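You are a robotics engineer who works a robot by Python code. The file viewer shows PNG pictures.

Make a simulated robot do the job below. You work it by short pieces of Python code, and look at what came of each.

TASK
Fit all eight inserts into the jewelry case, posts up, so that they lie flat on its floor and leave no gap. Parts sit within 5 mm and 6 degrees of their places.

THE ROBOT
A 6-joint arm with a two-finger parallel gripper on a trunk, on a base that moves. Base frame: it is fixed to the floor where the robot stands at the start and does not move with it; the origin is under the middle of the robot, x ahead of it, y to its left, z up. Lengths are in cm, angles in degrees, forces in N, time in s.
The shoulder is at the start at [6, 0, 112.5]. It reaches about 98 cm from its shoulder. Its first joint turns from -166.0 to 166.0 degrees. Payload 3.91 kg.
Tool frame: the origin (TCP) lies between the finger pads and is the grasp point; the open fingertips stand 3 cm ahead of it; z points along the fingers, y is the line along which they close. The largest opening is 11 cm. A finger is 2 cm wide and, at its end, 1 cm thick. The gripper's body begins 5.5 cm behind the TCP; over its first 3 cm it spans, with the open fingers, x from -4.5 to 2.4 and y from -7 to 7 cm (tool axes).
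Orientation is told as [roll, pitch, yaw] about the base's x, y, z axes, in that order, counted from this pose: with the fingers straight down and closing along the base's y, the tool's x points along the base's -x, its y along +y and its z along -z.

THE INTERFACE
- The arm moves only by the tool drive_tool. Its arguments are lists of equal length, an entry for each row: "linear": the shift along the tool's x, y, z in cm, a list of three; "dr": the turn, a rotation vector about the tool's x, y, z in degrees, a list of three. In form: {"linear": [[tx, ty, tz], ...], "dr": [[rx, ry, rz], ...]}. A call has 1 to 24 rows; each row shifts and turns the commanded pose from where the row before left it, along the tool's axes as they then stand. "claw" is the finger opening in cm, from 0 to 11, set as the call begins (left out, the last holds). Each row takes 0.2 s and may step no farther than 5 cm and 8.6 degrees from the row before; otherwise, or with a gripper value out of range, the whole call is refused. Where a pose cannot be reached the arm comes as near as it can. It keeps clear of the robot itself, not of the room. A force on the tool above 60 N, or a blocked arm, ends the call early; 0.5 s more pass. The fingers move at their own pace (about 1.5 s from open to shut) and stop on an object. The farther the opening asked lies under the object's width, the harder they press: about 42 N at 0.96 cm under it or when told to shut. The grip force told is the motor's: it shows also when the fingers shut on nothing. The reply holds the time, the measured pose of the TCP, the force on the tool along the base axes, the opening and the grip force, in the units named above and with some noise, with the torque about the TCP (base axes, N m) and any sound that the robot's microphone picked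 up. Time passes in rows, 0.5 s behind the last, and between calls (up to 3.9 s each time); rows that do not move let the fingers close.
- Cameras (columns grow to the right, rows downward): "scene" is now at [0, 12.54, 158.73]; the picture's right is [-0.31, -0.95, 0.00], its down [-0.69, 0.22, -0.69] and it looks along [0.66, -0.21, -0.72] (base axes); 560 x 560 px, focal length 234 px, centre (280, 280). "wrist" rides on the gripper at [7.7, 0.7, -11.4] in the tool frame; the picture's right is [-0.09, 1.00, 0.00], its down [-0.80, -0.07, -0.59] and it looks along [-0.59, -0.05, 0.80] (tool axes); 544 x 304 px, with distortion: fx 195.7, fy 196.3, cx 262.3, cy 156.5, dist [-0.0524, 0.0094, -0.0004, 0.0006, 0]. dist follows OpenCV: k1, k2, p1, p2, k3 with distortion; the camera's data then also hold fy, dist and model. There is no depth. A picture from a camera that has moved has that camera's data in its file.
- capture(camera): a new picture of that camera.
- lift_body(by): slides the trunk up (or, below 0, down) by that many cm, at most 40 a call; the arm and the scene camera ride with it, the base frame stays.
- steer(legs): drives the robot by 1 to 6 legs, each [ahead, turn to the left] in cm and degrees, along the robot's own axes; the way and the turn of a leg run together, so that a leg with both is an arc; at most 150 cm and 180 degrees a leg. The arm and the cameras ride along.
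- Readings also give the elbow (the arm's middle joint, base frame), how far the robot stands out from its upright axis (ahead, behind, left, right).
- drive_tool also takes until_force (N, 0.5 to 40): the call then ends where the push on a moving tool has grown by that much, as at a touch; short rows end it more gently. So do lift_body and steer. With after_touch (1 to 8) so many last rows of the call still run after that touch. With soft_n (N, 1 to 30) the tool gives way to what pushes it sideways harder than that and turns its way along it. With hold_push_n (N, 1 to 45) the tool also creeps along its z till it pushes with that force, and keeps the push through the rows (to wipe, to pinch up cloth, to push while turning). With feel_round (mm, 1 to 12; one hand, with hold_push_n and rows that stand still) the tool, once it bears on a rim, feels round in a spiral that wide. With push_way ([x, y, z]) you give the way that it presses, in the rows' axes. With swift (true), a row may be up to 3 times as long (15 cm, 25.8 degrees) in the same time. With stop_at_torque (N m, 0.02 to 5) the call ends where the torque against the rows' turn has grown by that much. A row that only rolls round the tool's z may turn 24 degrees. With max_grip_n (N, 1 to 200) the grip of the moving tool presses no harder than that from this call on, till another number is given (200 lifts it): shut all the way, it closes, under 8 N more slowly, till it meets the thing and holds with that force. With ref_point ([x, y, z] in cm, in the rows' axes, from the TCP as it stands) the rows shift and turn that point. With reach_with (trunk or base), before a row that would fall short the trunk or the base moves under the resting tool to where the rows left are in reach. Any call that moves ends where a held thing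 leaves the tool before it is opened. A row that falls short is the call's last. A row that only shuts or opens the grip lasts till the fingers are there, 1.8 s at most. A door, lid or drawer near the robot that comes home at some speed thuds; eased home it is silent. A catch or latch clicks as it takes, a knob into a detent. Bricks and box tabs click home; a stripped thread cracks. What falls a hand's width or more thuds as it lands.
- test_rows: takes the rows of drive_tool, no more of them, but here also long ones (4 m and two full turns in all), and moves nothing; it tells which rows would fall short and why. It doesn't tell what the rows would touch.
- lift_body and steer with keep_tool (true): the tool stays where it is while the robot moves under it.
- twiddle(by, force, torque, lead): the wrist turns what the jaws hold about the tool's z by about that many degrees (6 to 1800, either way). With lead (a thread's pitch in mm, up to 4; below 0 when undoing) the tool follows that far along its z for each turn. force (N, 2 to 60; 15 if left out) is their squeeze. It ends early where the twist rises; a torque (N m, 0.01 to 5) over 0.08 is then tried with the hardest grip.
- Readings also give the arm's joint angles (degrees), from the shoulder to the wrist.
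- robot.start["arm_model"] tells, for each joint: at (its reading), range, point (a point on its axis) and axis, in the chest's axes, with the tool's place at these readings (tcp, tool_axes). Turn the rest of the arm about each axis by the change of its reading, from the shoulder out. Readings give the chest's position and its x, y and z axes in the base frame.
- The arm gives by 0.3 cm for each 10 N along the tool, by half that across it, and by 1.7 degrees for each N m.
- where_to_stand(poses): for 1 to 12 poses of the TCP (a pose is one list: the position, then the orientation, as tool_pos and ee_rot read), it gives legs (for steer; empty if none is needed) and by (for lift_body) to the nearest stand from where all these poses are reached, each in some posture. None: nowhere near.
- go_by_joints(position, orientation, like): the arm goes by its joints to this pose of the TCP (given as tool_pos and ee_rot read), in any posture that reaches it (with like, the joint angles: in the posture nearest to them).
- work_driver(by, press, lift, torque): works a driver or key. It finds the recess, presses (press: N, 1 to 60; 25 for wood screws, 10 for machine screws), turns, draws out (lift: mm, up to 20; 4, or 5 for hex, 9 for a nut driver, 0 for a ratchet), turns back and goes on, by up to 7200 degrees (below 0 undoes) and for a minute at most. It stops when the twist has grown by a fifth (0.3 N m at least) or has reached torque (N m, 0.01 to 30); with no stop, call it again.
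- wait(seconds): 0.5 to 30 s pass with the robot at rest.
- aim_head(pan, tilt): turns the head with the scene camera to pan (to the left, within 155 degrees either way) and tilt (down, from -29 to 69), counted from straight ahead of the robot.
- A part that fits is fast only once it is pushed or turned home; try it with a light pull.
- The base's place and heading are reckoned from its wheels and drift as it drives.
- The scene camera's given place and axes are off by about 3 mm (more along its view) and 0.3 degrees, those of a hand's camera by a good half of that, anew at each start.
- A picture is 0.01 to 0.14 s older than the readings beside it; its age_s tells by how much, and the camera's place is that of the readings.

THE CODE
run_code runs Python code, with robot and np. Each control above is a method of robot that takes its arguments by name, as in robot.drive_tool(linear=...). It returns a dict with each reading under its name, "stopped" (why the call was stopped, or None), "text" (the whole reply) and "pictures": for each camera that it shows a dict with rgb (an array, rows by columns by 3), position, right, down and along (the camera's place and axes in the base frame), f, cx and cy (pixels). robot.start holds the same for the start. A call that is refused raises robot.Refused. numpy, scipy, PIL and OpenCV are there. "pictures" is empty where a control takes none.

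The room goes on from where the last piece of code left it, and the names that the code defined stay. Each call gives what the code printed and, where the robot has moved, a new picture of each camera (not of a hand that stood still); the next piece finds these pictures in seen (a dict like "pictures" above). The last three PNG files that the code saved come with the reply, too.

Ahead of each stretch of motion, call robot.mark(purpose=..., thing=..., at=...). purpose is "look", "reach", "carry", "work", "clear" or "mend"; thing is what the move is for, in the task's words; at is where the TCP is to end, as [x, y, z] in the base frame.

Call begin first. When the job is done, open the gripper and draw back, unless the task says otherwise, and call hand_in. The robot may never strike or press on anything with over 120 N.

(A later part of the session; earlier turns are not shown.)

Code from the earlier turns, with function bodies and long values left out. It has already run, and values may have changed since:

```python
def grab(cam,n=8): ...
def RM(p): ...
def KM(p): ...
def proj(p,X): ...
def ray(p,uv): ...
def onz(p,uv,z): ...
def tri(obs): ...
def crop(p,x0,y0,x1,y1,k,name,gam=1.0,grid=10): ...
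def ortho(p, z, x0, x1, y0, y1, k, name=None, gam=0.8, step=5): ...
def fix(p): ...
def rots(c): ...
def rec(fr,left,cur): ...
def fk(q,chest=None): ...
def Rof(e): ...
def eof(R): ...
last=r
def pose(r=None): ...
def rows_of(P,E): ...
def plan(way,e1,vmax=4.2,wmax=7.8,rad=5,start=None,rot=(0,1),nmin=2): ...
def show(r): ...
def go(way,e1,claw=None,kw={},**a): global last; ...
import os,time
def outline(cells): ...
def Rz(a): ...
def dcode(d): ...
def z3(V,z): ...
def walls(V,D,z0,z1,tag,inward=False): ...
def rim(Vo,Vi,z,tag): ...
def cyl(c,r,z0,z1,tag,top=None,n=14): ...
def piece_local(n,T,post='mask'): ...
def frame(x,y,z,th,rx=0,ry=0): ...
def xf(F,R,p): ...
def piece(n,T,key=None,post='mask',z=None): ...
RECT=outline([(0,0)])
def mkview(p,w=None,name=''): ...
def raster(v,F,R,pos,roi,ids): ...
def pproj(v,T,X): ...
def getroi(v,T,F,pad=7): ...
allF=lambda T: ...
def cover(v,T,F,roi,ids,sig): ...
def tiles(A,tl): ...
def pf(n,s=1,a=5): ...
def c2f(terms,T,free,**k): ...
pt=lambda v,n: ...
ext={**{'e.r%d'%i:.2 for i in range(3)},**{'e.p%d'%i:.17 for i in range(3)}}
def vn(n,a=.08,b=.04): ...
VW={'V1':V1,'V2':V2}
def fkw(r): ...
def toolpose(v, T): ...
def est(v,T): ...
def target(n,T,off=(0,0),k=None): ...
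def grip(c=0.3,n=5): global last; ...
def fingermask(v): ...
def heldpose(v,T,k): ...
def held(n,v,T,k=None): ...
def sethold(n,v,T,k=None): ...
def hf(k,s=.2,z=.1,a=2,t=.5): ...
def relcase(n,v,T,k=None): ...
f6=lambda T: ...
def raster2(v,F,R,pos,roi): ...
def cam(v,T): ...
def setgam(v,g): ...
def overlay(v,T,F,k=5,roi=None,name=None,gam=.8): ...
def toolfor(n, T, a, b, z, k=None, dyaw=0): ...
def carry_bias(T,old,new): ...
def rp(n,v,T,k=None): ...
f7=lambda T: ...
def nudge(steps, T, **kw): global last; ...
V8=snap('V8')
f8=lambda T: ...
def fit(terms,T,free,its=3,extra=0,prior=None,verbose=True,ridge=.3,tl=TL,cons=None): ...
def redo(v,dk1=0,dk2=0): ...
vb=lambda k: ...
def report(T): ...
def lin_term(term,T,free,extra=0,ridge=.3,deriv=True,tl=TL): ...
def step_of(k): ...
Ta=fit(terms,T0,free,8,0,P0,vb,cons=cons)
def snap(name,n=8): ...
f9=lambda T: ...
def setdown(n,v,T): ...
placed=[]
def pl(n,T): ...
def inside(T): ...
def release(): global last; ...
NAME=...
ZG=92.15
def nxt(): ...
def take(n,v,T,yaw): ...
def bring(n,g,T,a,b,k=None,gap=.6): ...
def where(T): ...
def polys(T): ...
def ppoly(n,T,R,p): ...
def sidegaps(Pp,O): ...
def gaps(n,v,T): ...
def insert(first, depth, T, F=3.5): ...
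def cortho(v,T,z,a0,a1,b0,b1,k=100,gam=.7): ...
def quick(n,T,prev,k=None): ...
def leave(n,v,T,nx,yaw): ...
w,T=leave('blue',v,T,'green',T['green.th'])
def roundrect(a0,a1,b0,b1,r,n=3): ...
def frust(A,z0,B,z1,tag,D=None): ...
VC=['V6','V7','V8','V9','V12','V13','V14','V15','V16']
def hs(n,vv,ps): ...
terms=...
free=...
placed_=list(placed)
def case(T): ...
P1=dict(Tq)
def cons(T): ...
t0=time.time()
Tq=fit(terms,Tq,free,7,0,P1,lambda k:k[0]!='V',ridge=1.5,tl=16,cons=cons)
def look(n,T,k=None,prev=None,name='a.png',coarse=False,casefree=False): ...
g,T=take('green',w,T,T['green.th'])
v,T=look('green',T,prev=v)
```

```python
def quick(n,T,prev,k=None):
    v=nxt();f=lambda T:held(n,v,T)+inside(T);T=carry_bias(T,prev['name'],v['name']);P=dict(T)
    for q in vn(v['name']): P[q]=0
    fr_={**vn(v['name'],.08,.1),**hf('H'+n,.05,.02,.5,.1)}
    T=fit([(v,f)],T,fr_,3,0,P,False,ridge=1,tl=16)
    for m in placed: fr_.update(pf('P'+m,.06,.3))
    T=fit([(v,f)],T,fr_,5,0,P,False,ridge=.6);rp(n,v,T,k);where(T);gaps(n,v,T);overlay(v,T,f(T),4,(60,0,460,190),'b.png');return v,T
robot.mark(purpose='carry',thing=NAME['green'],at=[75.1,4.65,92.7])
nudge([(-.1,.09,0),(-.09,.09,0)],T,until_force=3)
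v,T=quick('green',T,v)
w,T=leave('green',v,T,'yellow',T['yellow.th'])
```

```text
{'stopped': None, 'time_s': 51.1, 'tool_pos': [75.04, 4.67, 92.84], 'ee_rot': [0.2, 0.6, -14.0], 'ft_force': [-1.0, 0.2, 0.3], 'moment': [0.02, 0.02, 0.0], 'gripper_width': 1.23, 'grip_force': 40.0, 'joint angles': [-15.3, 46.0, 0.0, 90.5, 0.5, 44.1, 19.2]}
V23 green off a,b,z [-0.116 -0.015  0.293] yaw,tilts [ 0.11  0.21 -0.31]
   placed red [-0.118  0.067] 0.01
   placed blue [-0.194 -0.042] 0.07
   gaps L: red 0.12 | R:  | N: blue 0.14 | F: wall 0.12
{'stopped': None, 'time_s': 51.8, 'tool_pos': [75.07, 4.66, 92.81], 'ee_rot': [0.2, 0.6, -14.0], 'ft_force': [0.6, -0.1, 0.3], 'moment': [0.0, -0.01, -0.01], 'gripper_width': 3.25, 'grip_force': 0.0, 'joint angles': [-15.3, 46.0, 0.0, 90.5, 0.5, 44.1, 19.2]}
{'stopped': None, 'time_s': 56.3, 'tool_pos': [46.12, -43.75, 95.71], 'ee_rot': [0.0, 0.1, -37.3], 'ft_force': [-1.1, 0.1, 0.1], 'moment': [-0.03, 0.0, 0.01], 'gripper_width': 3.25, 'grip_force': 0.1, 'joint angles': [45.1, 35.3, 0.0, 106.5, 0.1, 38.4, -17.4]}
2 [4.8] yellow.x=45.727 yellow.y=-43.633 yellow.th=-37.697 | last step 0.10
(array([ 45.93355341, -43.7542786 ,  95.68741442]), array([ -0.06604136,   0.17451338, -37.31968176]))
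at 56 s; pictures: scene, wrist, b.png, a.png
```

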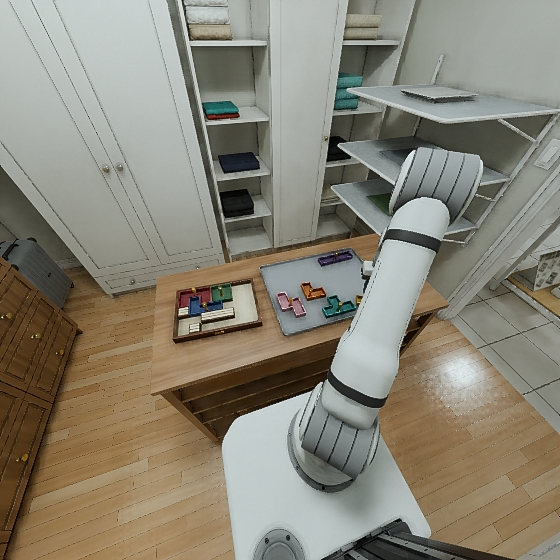

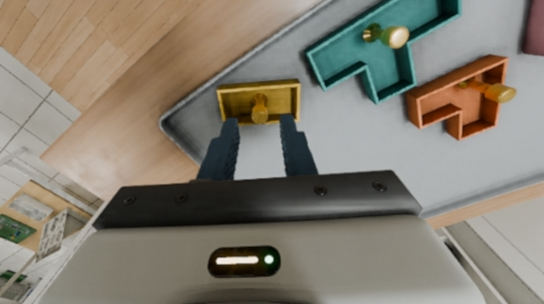

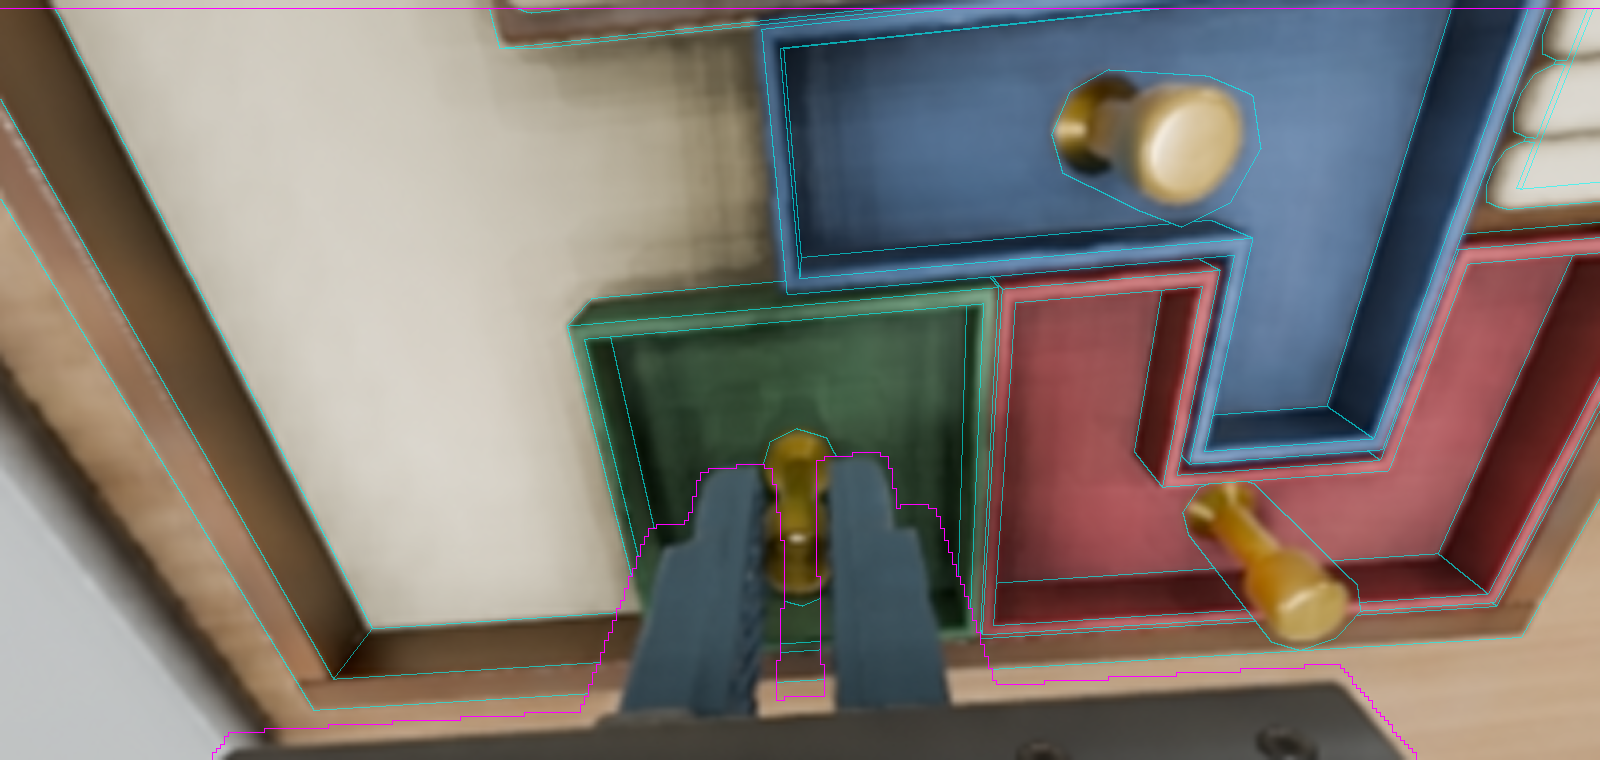

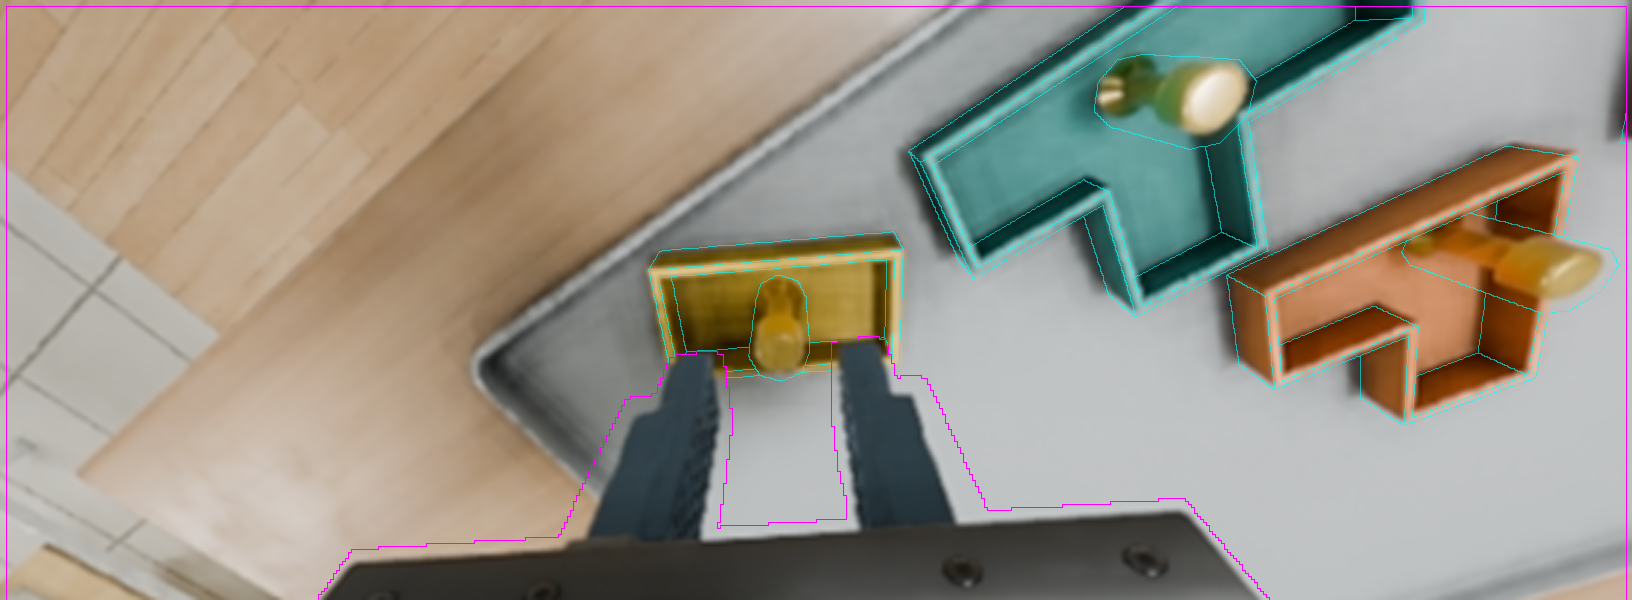

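```python
def take(n,v,T,yaw):
    tg=[T[n+'.x'],T[n+'.y']];robot.mark(purpose='reach',thing=NAME[n],at=[*tg,ZG])
    p0,e0=est(v,T)
    go([[*tg,(p0[2]+ZG)/2],[*tg,ZG]],[0,0,yaw],start=(p0,e0),vmax=1.6,rad=1)
    grip();assert 1.1<last['gripper_width']<1.45 and last['grip_force']>20
    g=nxt();T=sethold(n,g,T);h='H'+n;T[h+'.y']=0;ZG_[n]=(last['tool_pos'][2]+est(g,T)[0][2])/2
    T=fit([(g,lambda T:held(n,g,T))],T,hf(h,.2,.04,2,.08),8)
    return g,T
ZG_={}
g,T=take('yellow',w,T,T['yellow.th'])
bring('yellow',g,T,-.1,-.25,gap=.45)
v,T=look('yellow',T);crop(v['p'],150,0,380,180,6,'b.png',.7,20);
```

```text
{'stopped': None, 'time_s': 57.3, 'tool_pos': [45.77, -43.76, 92.18], 'ee_rot': [0.1, 0.2, -37.8], 'ft_force': [-0.5, 0.4, -0.7], 'moment': [0.03, -0.02, 0.02], 'gripper_width': 3.25, 'grip_force': 0.1, 'joint angles': [45.3, 38.9, 0.0, 107.1, 0.1, 34.1, -17.1]}
{'stopped': None, 'time_s': 58.1, 'tool_pos': [45.74, -43.9, 92.24], 'ee_rot': [0.2, -0.4, -37.9], 'ft_force': [-0.4, -0.5, 0.1], 'moment': [0.04, 0.01, 0.0], 'gripper_width': 1.22, 'grip_force': 39.3, 'joint angles': [45.4, 38.6, 0.0, 107.5, 0.5, 33.6, -17.6]}
5 [4.0] Hyellow.x=0.029 Hyellow.y=-0.030 Hyellow.z=-5.651 Hyellow.th=-0.011 Hyellow.rx=-0.056 Hyellow.ry=0.282 | last step 0.05
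to [74.59 -3.48 95.3 ] [  0.06  -0.28 -14.  ]
{'stopped': None, 'time_s': 61.9, 'tool_pos': [74.71, -3.52, 95.09], 'ee_rot': [0.0, -0.1, -14.4], 'ft_force': [0.0, 0.1, -0.2], 'moment': [0.0, 0.02, -0.05], 'gripper_width': 1.22, 'grip_force': 39.3, 'joint angles': [-7.6, 42.9, 0.0, 92.2, -0.1, 44.8, 12.5]}
6 [3.8] V26.r0=-0.071 V26.r1=-0.002 V26.r2=-0.116 V26.p0=0.001 V26.p1=0.004 V26.p2=0.112 Hyellow.x=0.065 Hyellow.y=-0.012 Hyellow.z=-5.628 Hyellow.th=0.151 Hyellow.rx=-0.059 Hyellow.ry=0.107 | last step 0.10
V26 yellow off a,b,z [-0.1   -0.035  2.442] yaw,tilts [-0.21  0.03 -0.25]
   placed red [0.021 0.165] -0.11
   placed blue [-0.049  0.021] -0.03
   placed green [-0.028  0.162] 0.21
   gaps L: green 0.04 | R: wall 0.20 | N:  | F: wall 0.13
at 62 s; pictures: scene, wrist, a.png, b.png
```

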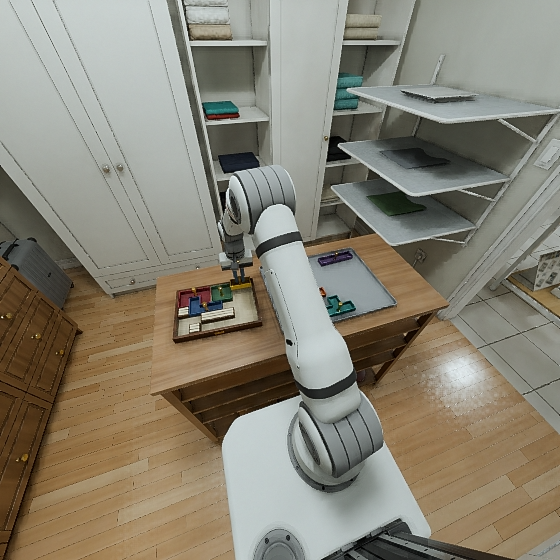

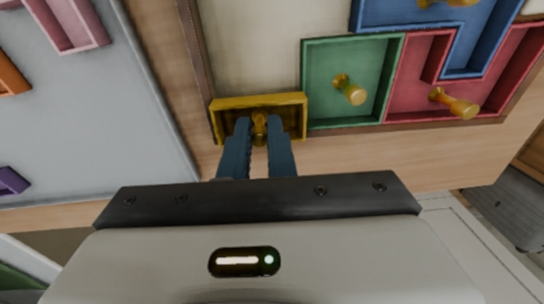

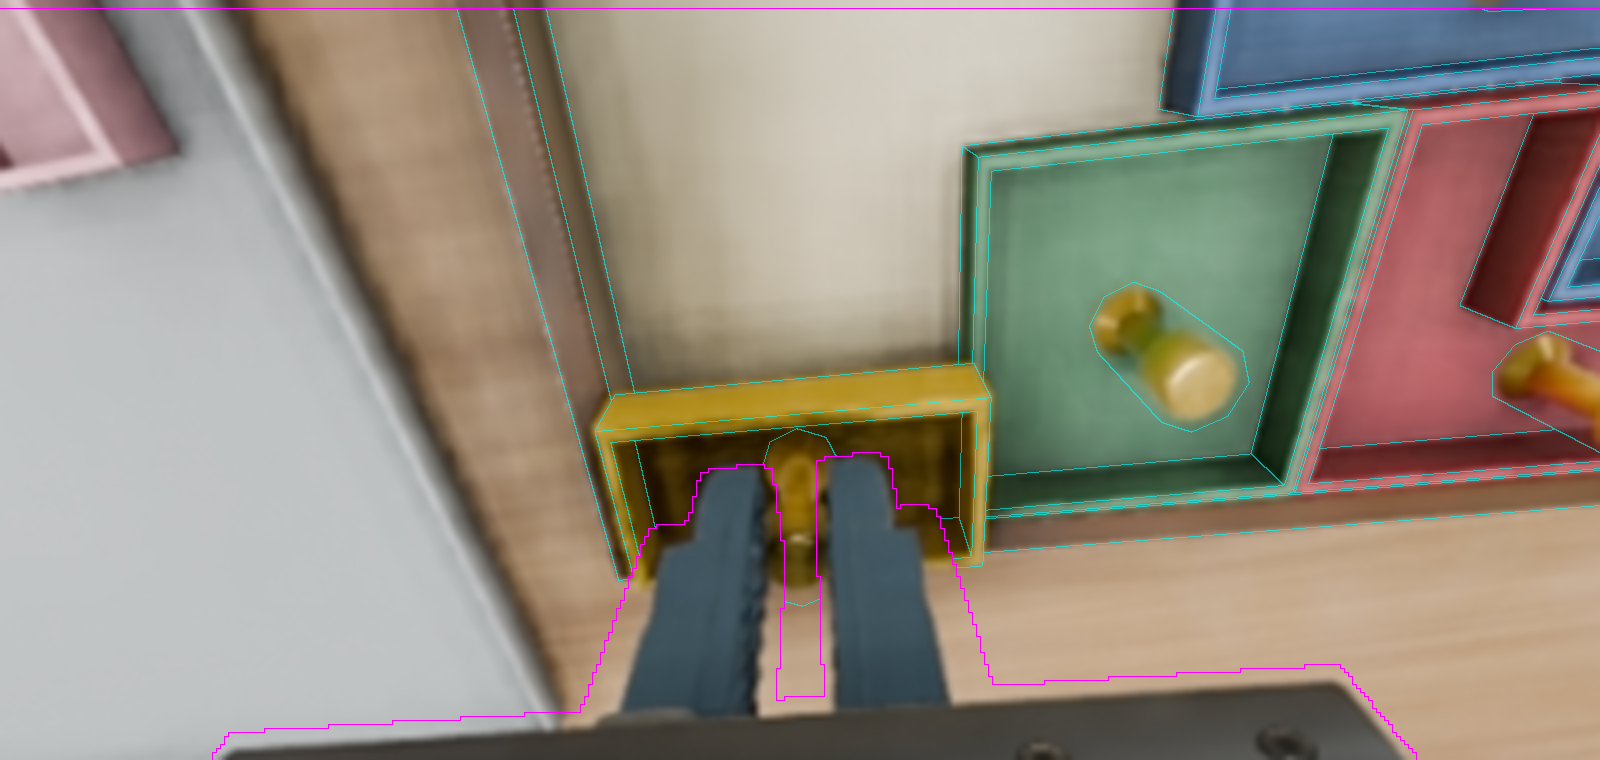

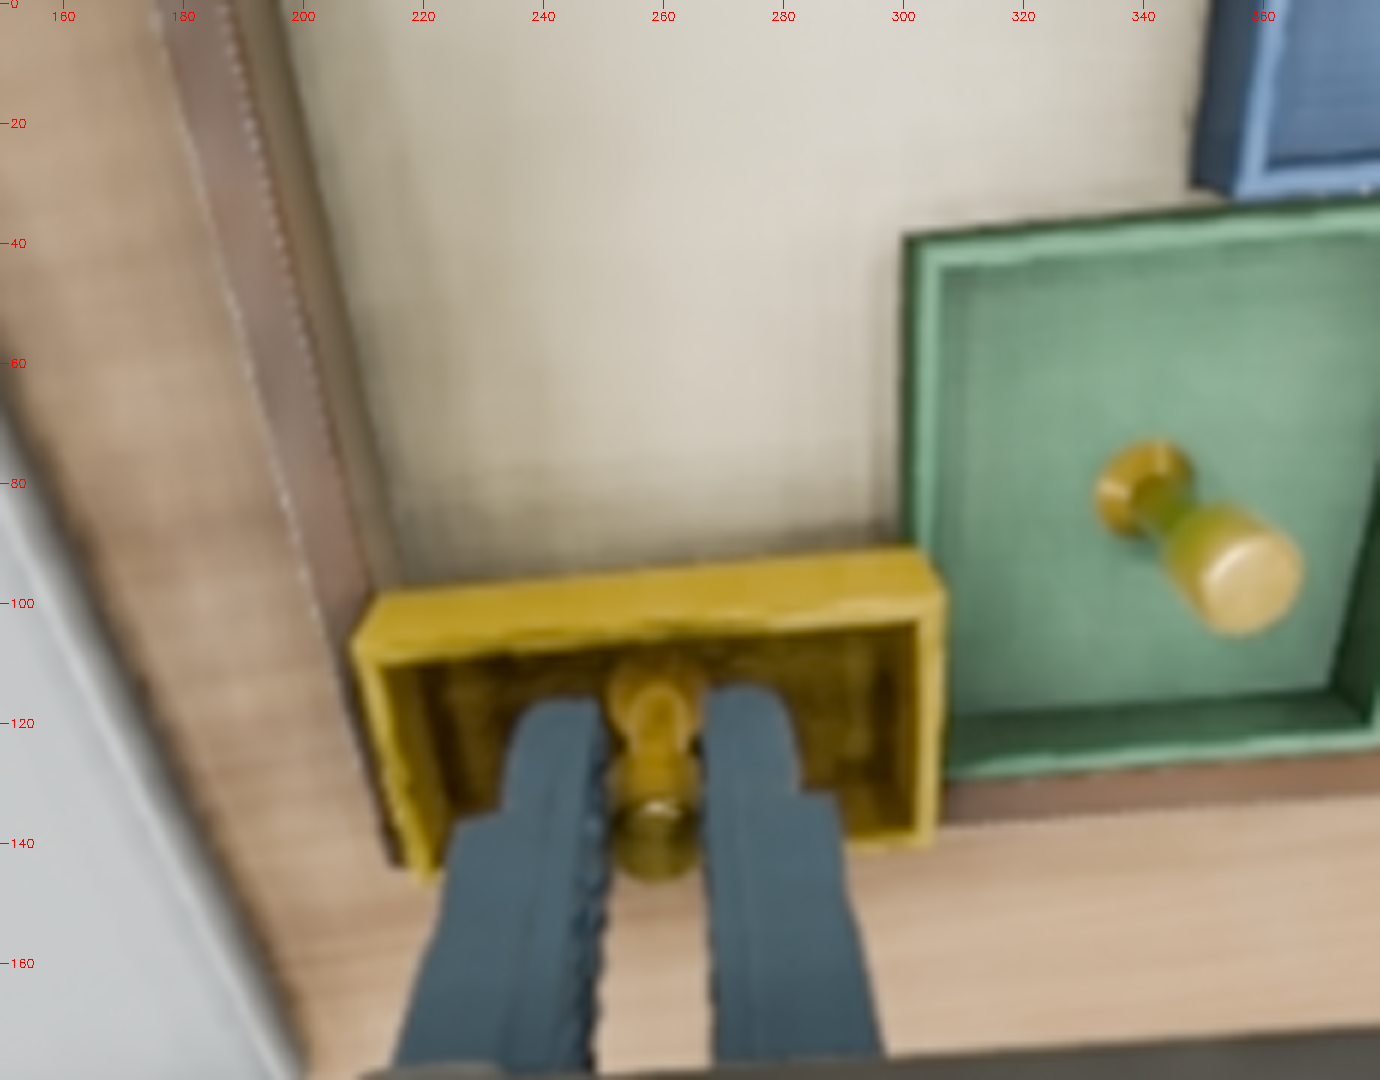

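```python
nudge([(.07,-.08,-.04,.1),(.06,-.08,-.04,.1)],T)
v,T=look('yellow',T,prev=v);crop(v['p'],190,60,330,160,10,'b.png',.7,20);
```

```text
{'stopped': None, 'time_s': 62.6, 'tool_pos': [74.71, -3.64, 95.13], 'ee_rot': [0.0, -0.1, -14.0], 'ft_force': [-0.3, -0.6, -0.8], 'moment': [0.0, 0.01, 0.02], 'gripper_width': 1.22, 'grip_force': 39.1, 'joint angles': [-7.4, 42.8, 0.0, 92.5, -0.1, 44.5, 11.8]}
3 [3.4] V27.r0=-0.054 V27.r1=0.003 V27.r2=-0.041 V27.p0=-0.052 V27.p1=0.019 V27.p2=0.131 Hyellow.x=0.073 Hyellow.y=-0.010 Hyellow.z=-5.626 Hyellow.th=0.142 Hyellow.rx=-0.046 Hyellow.ry=-0.058 | last step 0.08
V27 yellow off a,b,z [ 0.075 -0.123  2.348] yaw,tilts [ 0.32  0.14 -0.22]
   placed red [0.024 0.171] -0.07
   placed blue [-0.045  0.029] 0.01
   placed green [-0.025  0.171] 0.24
   gaps L: green 0.23 | R: wall 0.03 | N:  | F: wall 0.21
at 63 s; pictures: scene, wrist, a.png, b.png
```

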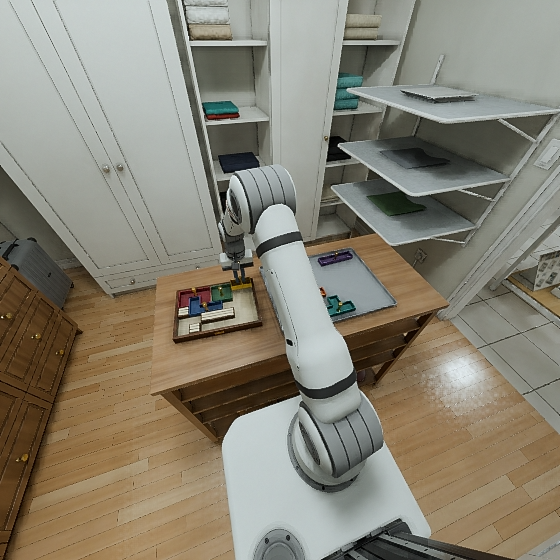

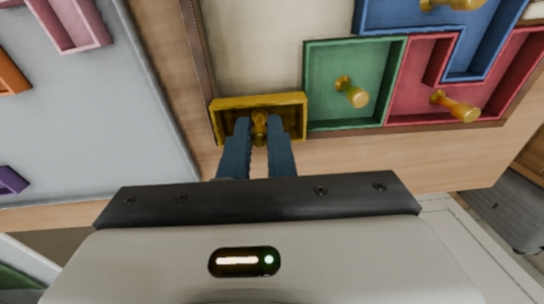

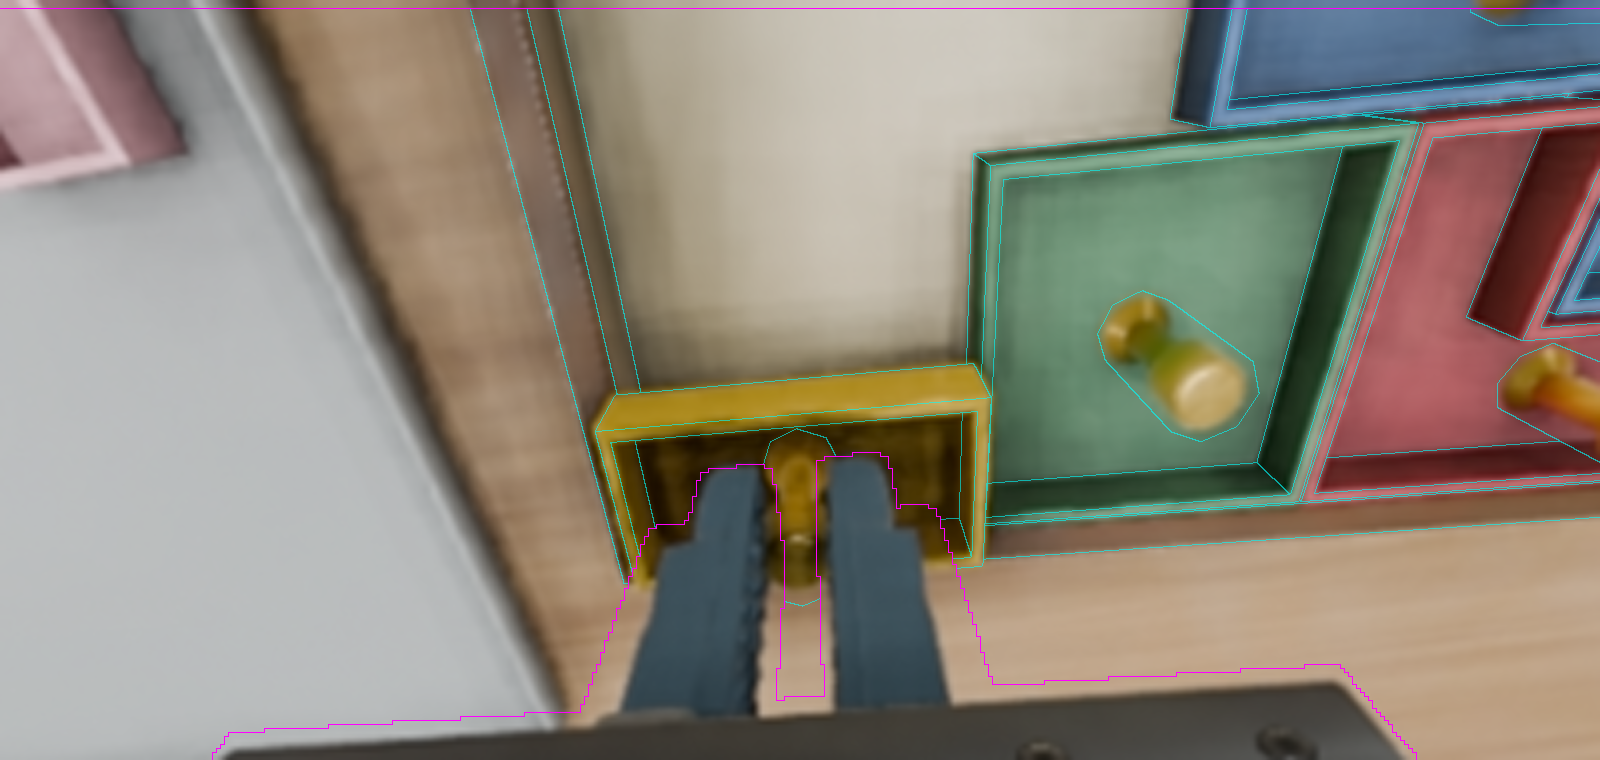

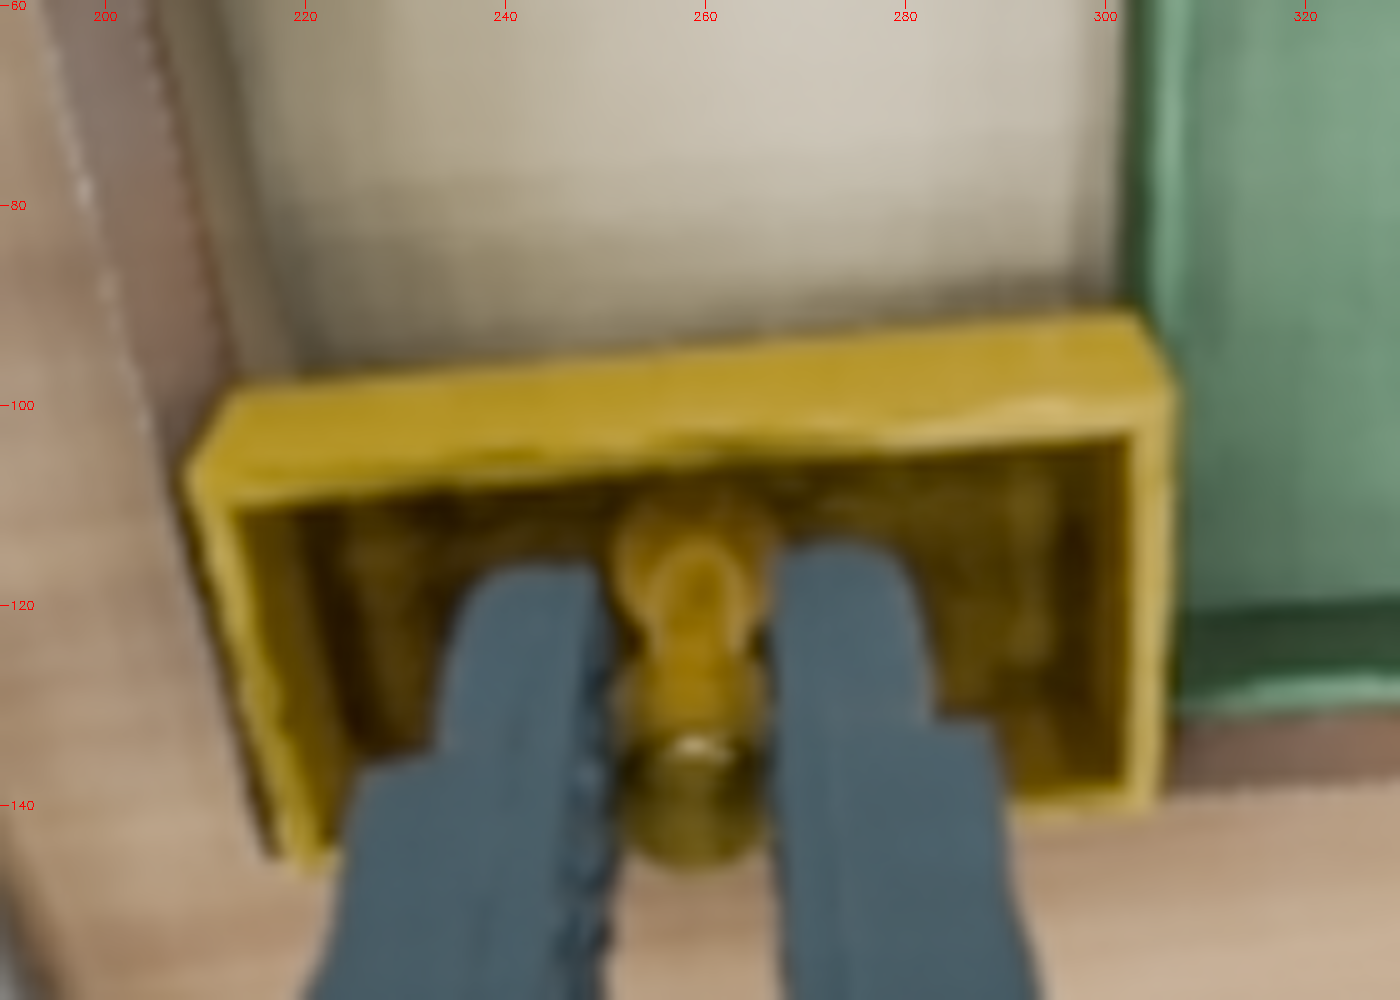

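```python
insert([(-.05,0,-.02),(-.03,0,-.04)],95.1-(ZG_['yellow']+.52),T)
v,T=look('yellow',T,prev=v)
```

```text
{'stopped': "stopped in row 14: the force on the tool changed by as much as was asked; the commanded pose now lies on the row's line, as far along as the tool got", 'time_s': 66.1, 'tool_pos': [74.65, -3.6, 92.81], 'ee_rot': [0.0, -0.1, -14.0], 'ft_force': [-0.2, -0.4, 1.8], 'moment': [0.06, -0.06, -0.01], 'gripper_width': 1.22, 'grip_force': 39.3, 'joint angles': [-7.5, 45.0, 0.0, 92.5, 0.0, 42.3, 11.8]}
sank 2.32 of 2.32
4 [3.6] V28.r0=0.000 V28.r1=-0.125 V28.r2=0.089 V28.p0=-0.040 V28.p1=-0.017 V28.p2=0.117 Hyellow.x=0.038 Hyellow.y=-0.015 Hyellow.z=-5.633 Hyellow.th=-0.068 Hyellow.rx=-0.028 Hyellow.ry=-0.122 | last step 0.07
V28 yellow off a,b,z [-0.016 -0.124  0.068] yaw,tilts [-0.01  0.19 -0.11]
   placed red [0.071 0.184] -0.09
   placed blue [-0.007  0.042] -0.07
   placed green [0.013 0.17 ] 0.1
   gaps L: green 0.09 | R: wall 0.13 | N:  | F: wall 0.23
at 66 s; pictures: scene, wrist, a.png
```

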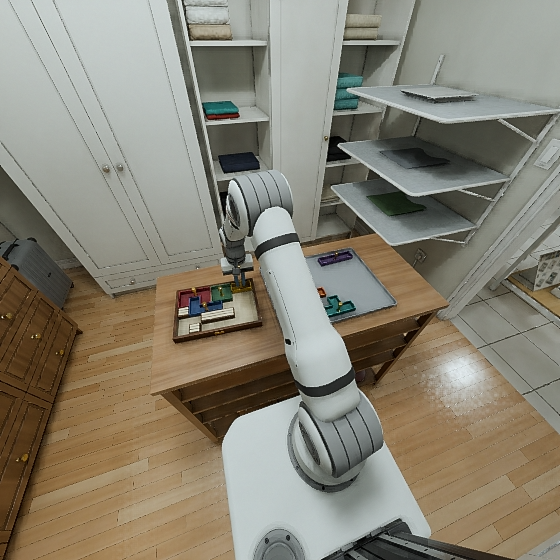

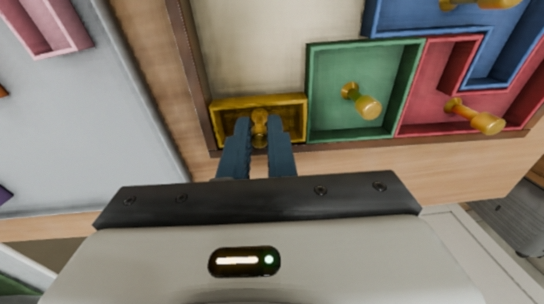

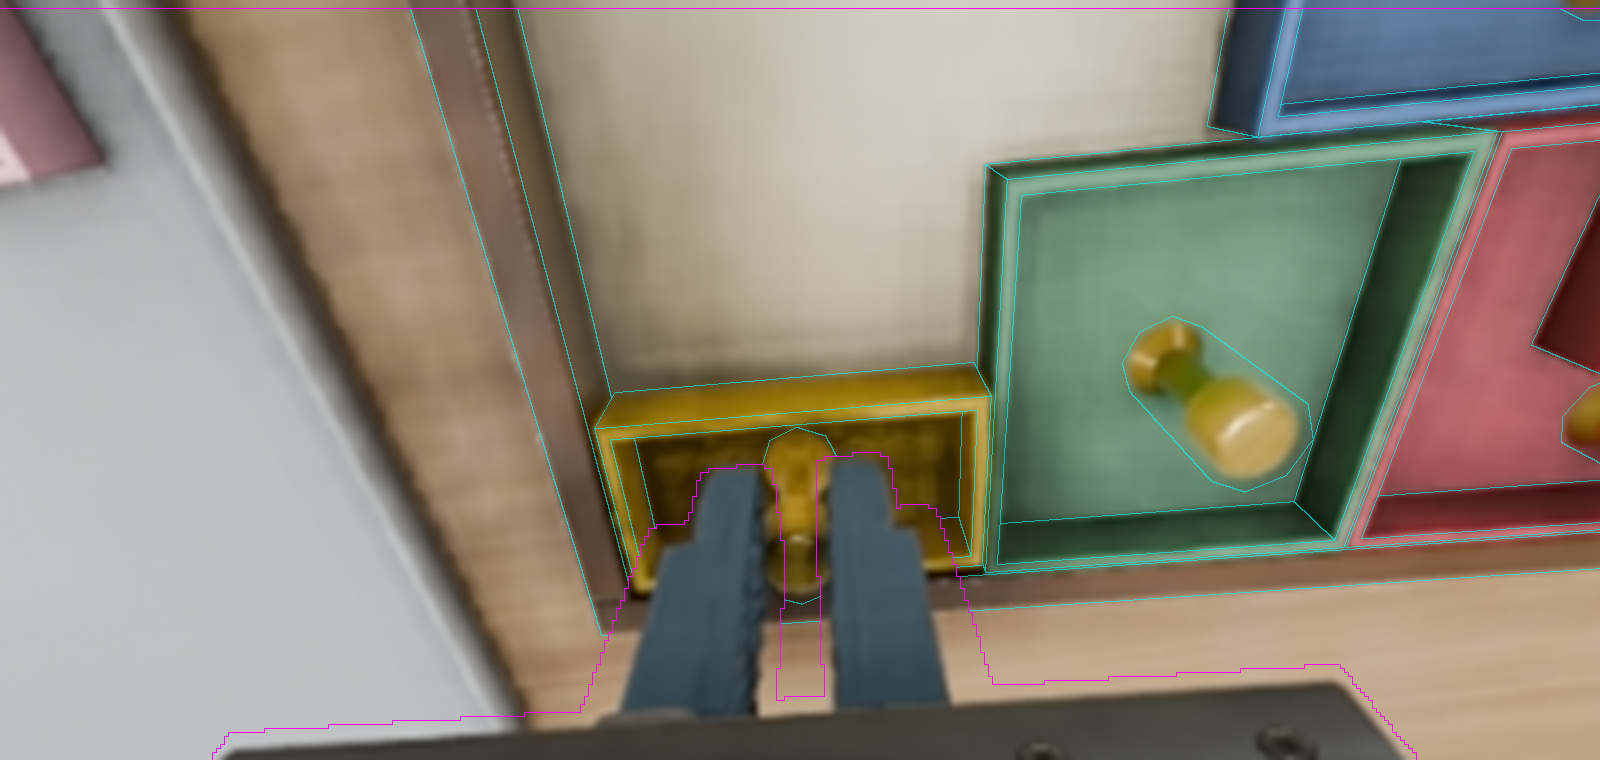

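```python
robot.mark(purpose='carry',thing=NAME['yellow'],at=[74.9,-3.66,92.8])
nudge([(0,.11,0),(0,.11,0),(0,.09,0)],T,until_force=3)
v,T=quick('yellow',T,v)
w,T=leave('yellow',v,T,'purple',T['purple.th'])
```

```text
{'stopped': None, 'time_s': 66.9, 'tool_pos': [74.82, -3.65, 92.7], 'ee_rot': [0.0, -0.1, -14.0], 'ft_force': [-1.1, 0.1, 1.0], 'moment': [0.1, 0.0, -0.03], 'gripper_width': 1.22, 'grip_force': 39.4, 'joint angles': [-7.4, 45.3, 0.0, 91.9, 0.0, 42.7, 11.8]}
V29 yellow off a,b,z [0.012 0.153 0.089] yaw,tilts [ 0.03  0.18 -0.13]
   placed red [0.063 0.191] -0.02
   placed blue [-0.012  0.055] -0.06
   placed green [0.008 0.188] 0.17
   gaps L: green 0.13 | R: wall 0.10 | N:  | F: wall -0.04
{'stopped': None, 'time_s': 67.7, 'tool_pos': [74.85, -3.65, 92.67], 'ee_rot': [0.0, -0.1, -14.0], 'ft_force': [-0.5, 0.2, 0.6], 'moment': [0.01, 0.0, -0.04], 'gripper_width': 3.22, 'grip_force': 0.0, 'joint angles': [-7.4, 45.3, 0.0, 91.9, 0.0, 42.6, 11.8]}
{'stopped': None, 'time_s': 70.9, 'tool_pos': [71.98, -48.3, 95.73], 'ee_rot': [0.0, 0.2, -8.0], 'ft_force': [0.2, -0.2, -0.3], 'moment': [-0.01, 0.02, -0.01], 'gripper_width': 3.22, 'grip_force': 0.0, 'joint angles': [30.4, 63.6, 0.0, 48.8, 0.0, 67.7, -31.9]}
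2 [2.8] purple.x=71.641 purple.y=-48.287 purple.th=-8.029 | last step 0.06
(array([ 71.83331142, -48.32189775,  95.81005585]), array([-0.09279322,  0.15727132, -8.02411175]))
at 71 s; pictures: scene, wrist, b.png, a.png
```

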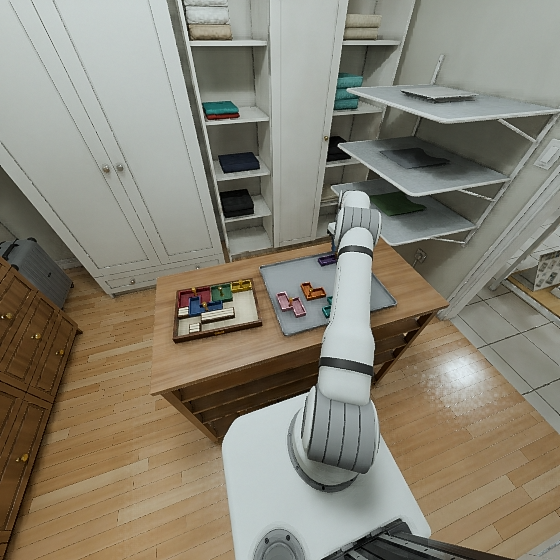

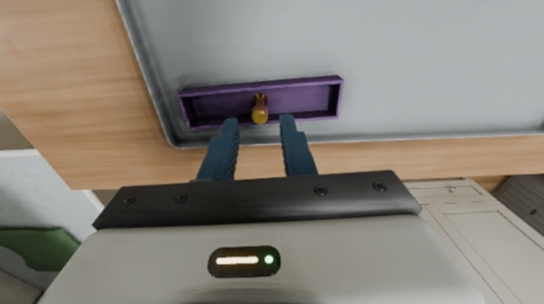

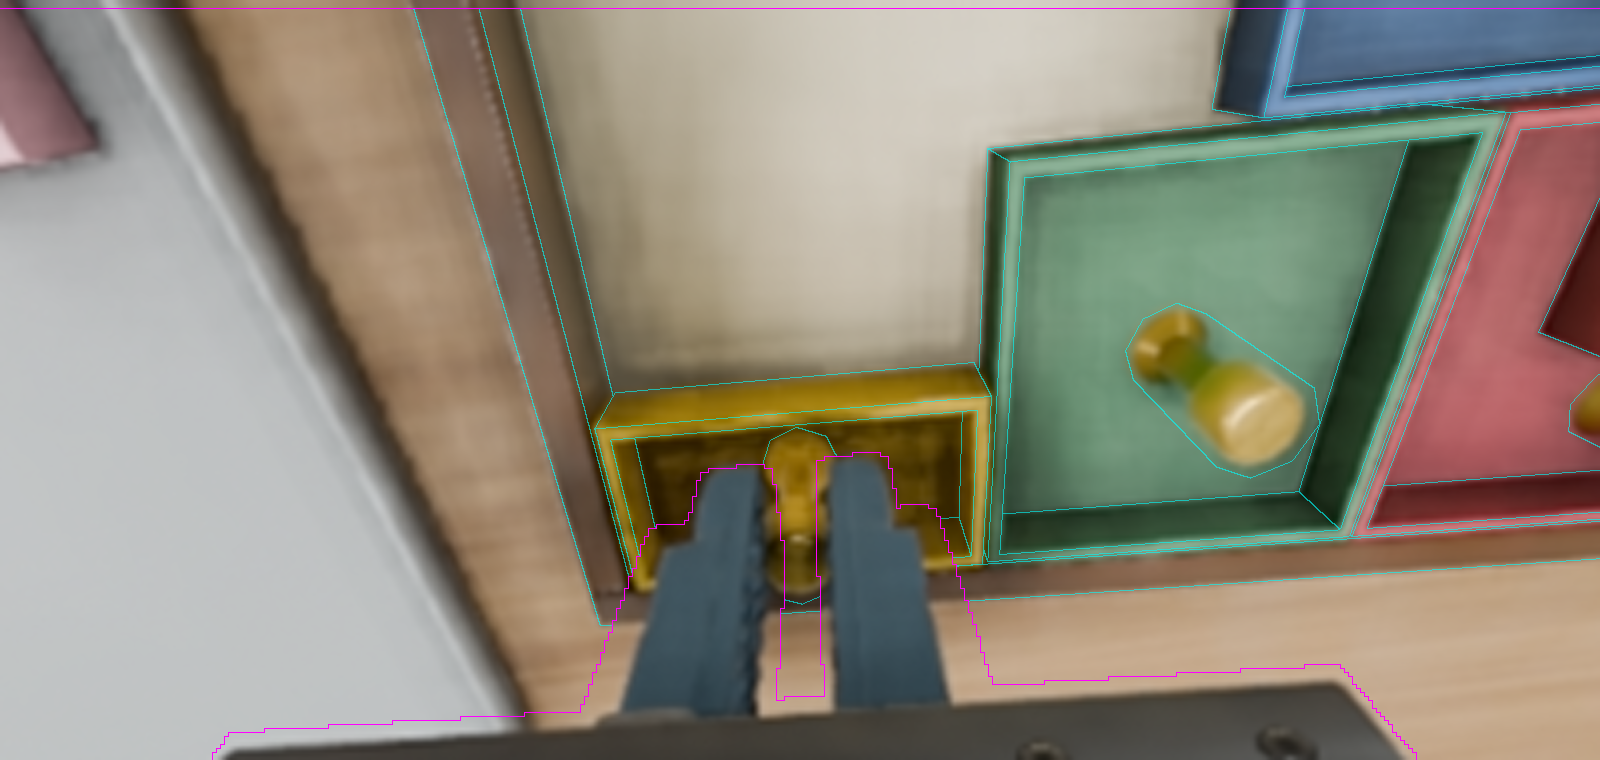

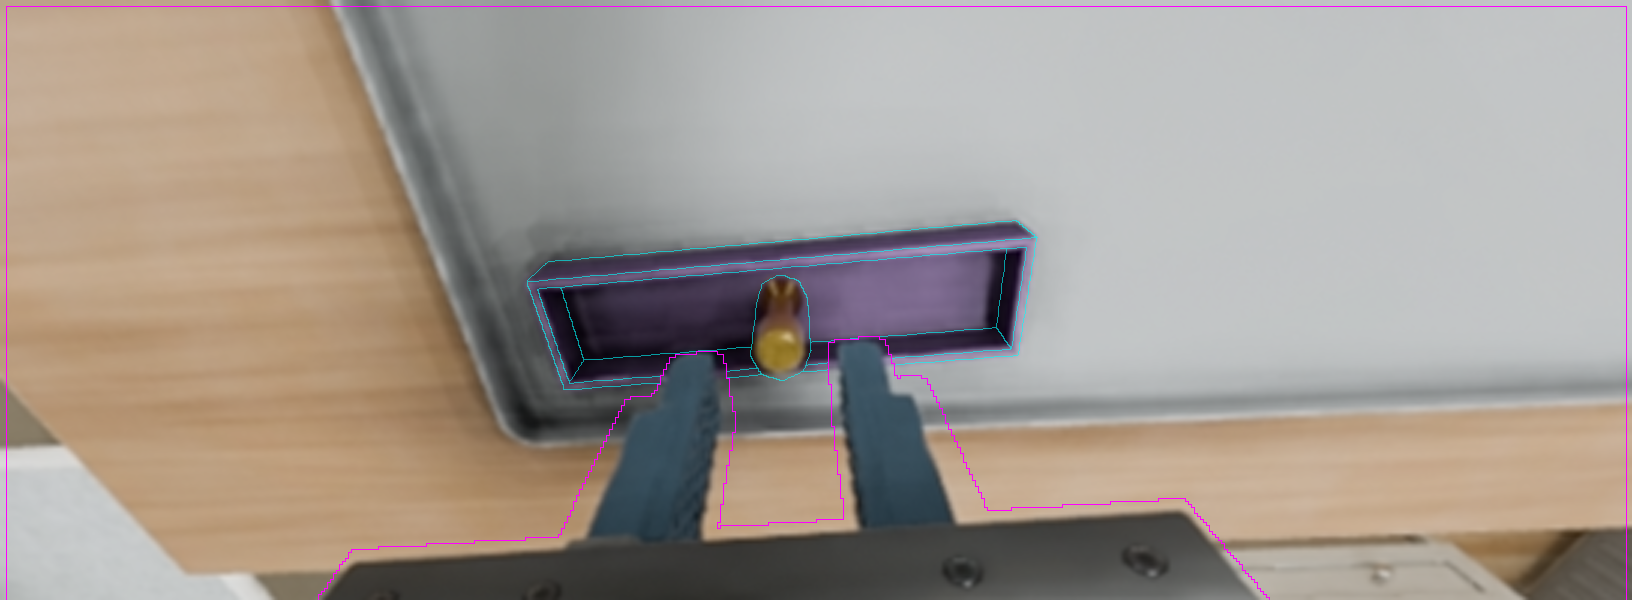

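```python
def pl(n,T): return piece(n,T,'P'+n,z=T['zf']+T['pz'])
T['pz']=.12
Tx=fit([(VW[k],lambda T,vv=VW[k]:held('yellow',vv,T)+case(T)+[f for m in('red','blue','green') for f in pl(m,T)]) for k in('V26','V28')]+[(VW[k],lambda T,vv=VW[k]:held('green',vv,T)+case(T)+[f for m in('red','blue') for f in pl(m,T)]) for k in('V21','V22')],T,{'pz':.2,'cg':.1,**pf('Pred'),**pf('Pblue'),**pf('Pgreen'),**vn('V26',.08,.08),**vn('V28',.08,.08),**vn('V21',.08,.08),**vn('V22',.08,.08)},7,0,{k:x for k,x in T.items() if k[0]!='V'},lambda k:k[0]!='V',ridge=.6)
where(Tx);rp('yellow',VW['V28'],Tx);rp('green',VW['V22'],Tx)
T=Tx
g,T=take('purple',w,T,T['purple.th'])
bring('purple',g,T,.3,0,gap=.55)
v,T=look('purple',T);crop(v['p'],130,40,400,180,5.5,'b.png',.7,20);
```

```text
7 [3.7, 3.6, 3.7, 3.9] pz=0.041 cg=-0.030 Pred.x=79.279 Pred.y=13.805 Pred.th=-14.088 Pblue.x=70.428 Pblue.y=11.967 Pblue.th=-103.999 Pgreen.x=74.930 Pgreen.y=4.635 Pgreen.th=-13.816 | last step 0.25
   placed red [-0.018  0.057] -0.08
   placed blue [-0.095 -0.078] 0.01
   placed green [-0.078  0.059] 0.19
   placed yellow [0.012 0.153] 0.03
V28 yellow off a,b,z [-0.113 -0.225  0.113] yaw,tilts [ 0.07  0.26 -0.07]
V22 green off a,b,z [ 0.017 -0.088  0.19 ] yaw,tilts [0.19 0.14 0.01]
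{'stopped': None, 'time_s': 71.9, 'tool_pos': [71.71, -48.35, 92.05], 'ee_rot': [0.0, 0.2, -8.0], 'ft_force': [0.4, 0.0, 0.1], 'moment': [-0.02, 0.0, 0.01], 'gripper_width': 3.22, 'grip_force': 0.1, 'joint angles': [30.5, 65.8, 0.0, 50.2, 0.0, 64.1, -32.0]}
{'stopped': None, 'time_s': 72.7, 'tool_pos': [71.87, -48.32, 92.21], 'ee_rot': [0.0, 0.2, -8.0], 'ft_force': [-0.4, 0.5, 0.5], 'moment': [-0.02, 0.01, 0.0], 'gripper_width': 1.28, 'grip_force': 41.3, 'joint angles': [30.4, 65.7, 0.0, 50.3, -0.1, 64.1, -31.9]}
6 [2.6] Hpurple.x=0.020 Hpurple.y=0.001 Hpurple.z=-5.645 Hpurple.th=-0.082 Hpurple.rx=0.071 Hpurple.ry=-0.253 | last step 0.09
to [61.19  7.68 95.4 ] [ -0.07   0.25 -13.93]
{'stopped': None, 'time_s': 76.7, 'tool_pos': [61.28, 7.65, 95.46], 'ee_rot': [0.5, -0.2, -13.8], 'ft_force': [0.0, -0.2, -1.7], 'moment': [-0.04, 0.05, -0.01], 'gripper_width': 1.28, 'grip_force': 41.2, 'joint angles': [-20.7, 29.8, 0.0, 118.0, 0.7, 31.9, 24.4]}
4 [4.2] V32.r0=0.013 V32.r1=-0.065 V32.r2=-0.112 V32.p0=0.116 V32.p1=-0.048 V32.p2=-0.001 Hpurple.x=0.007 Hpurple.y=-0.007 Hpurple.z=-5.652 Hpurple.th=-0.060 Hpurple.rx=0.054 Hpurple.ry=-0.279 | last step 0.08
V32 purple off a,b,z [0.232 0.007 2.758] yaw,tilts [0.23 0.39 0.26]
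   placed red [-0.018  0.057] -0.08
   placed blue [-0.094 -0.013] 0.43
   placed green [-0.078  0.059] 0.19
   placed yellow [0.012 0.153] 0.03
   gaps L: block0 0.37 | R:  | N: wall 0.01 | F: block2 0.12
at 77 s; pictures: scene, wrist, a.png, b.png
```

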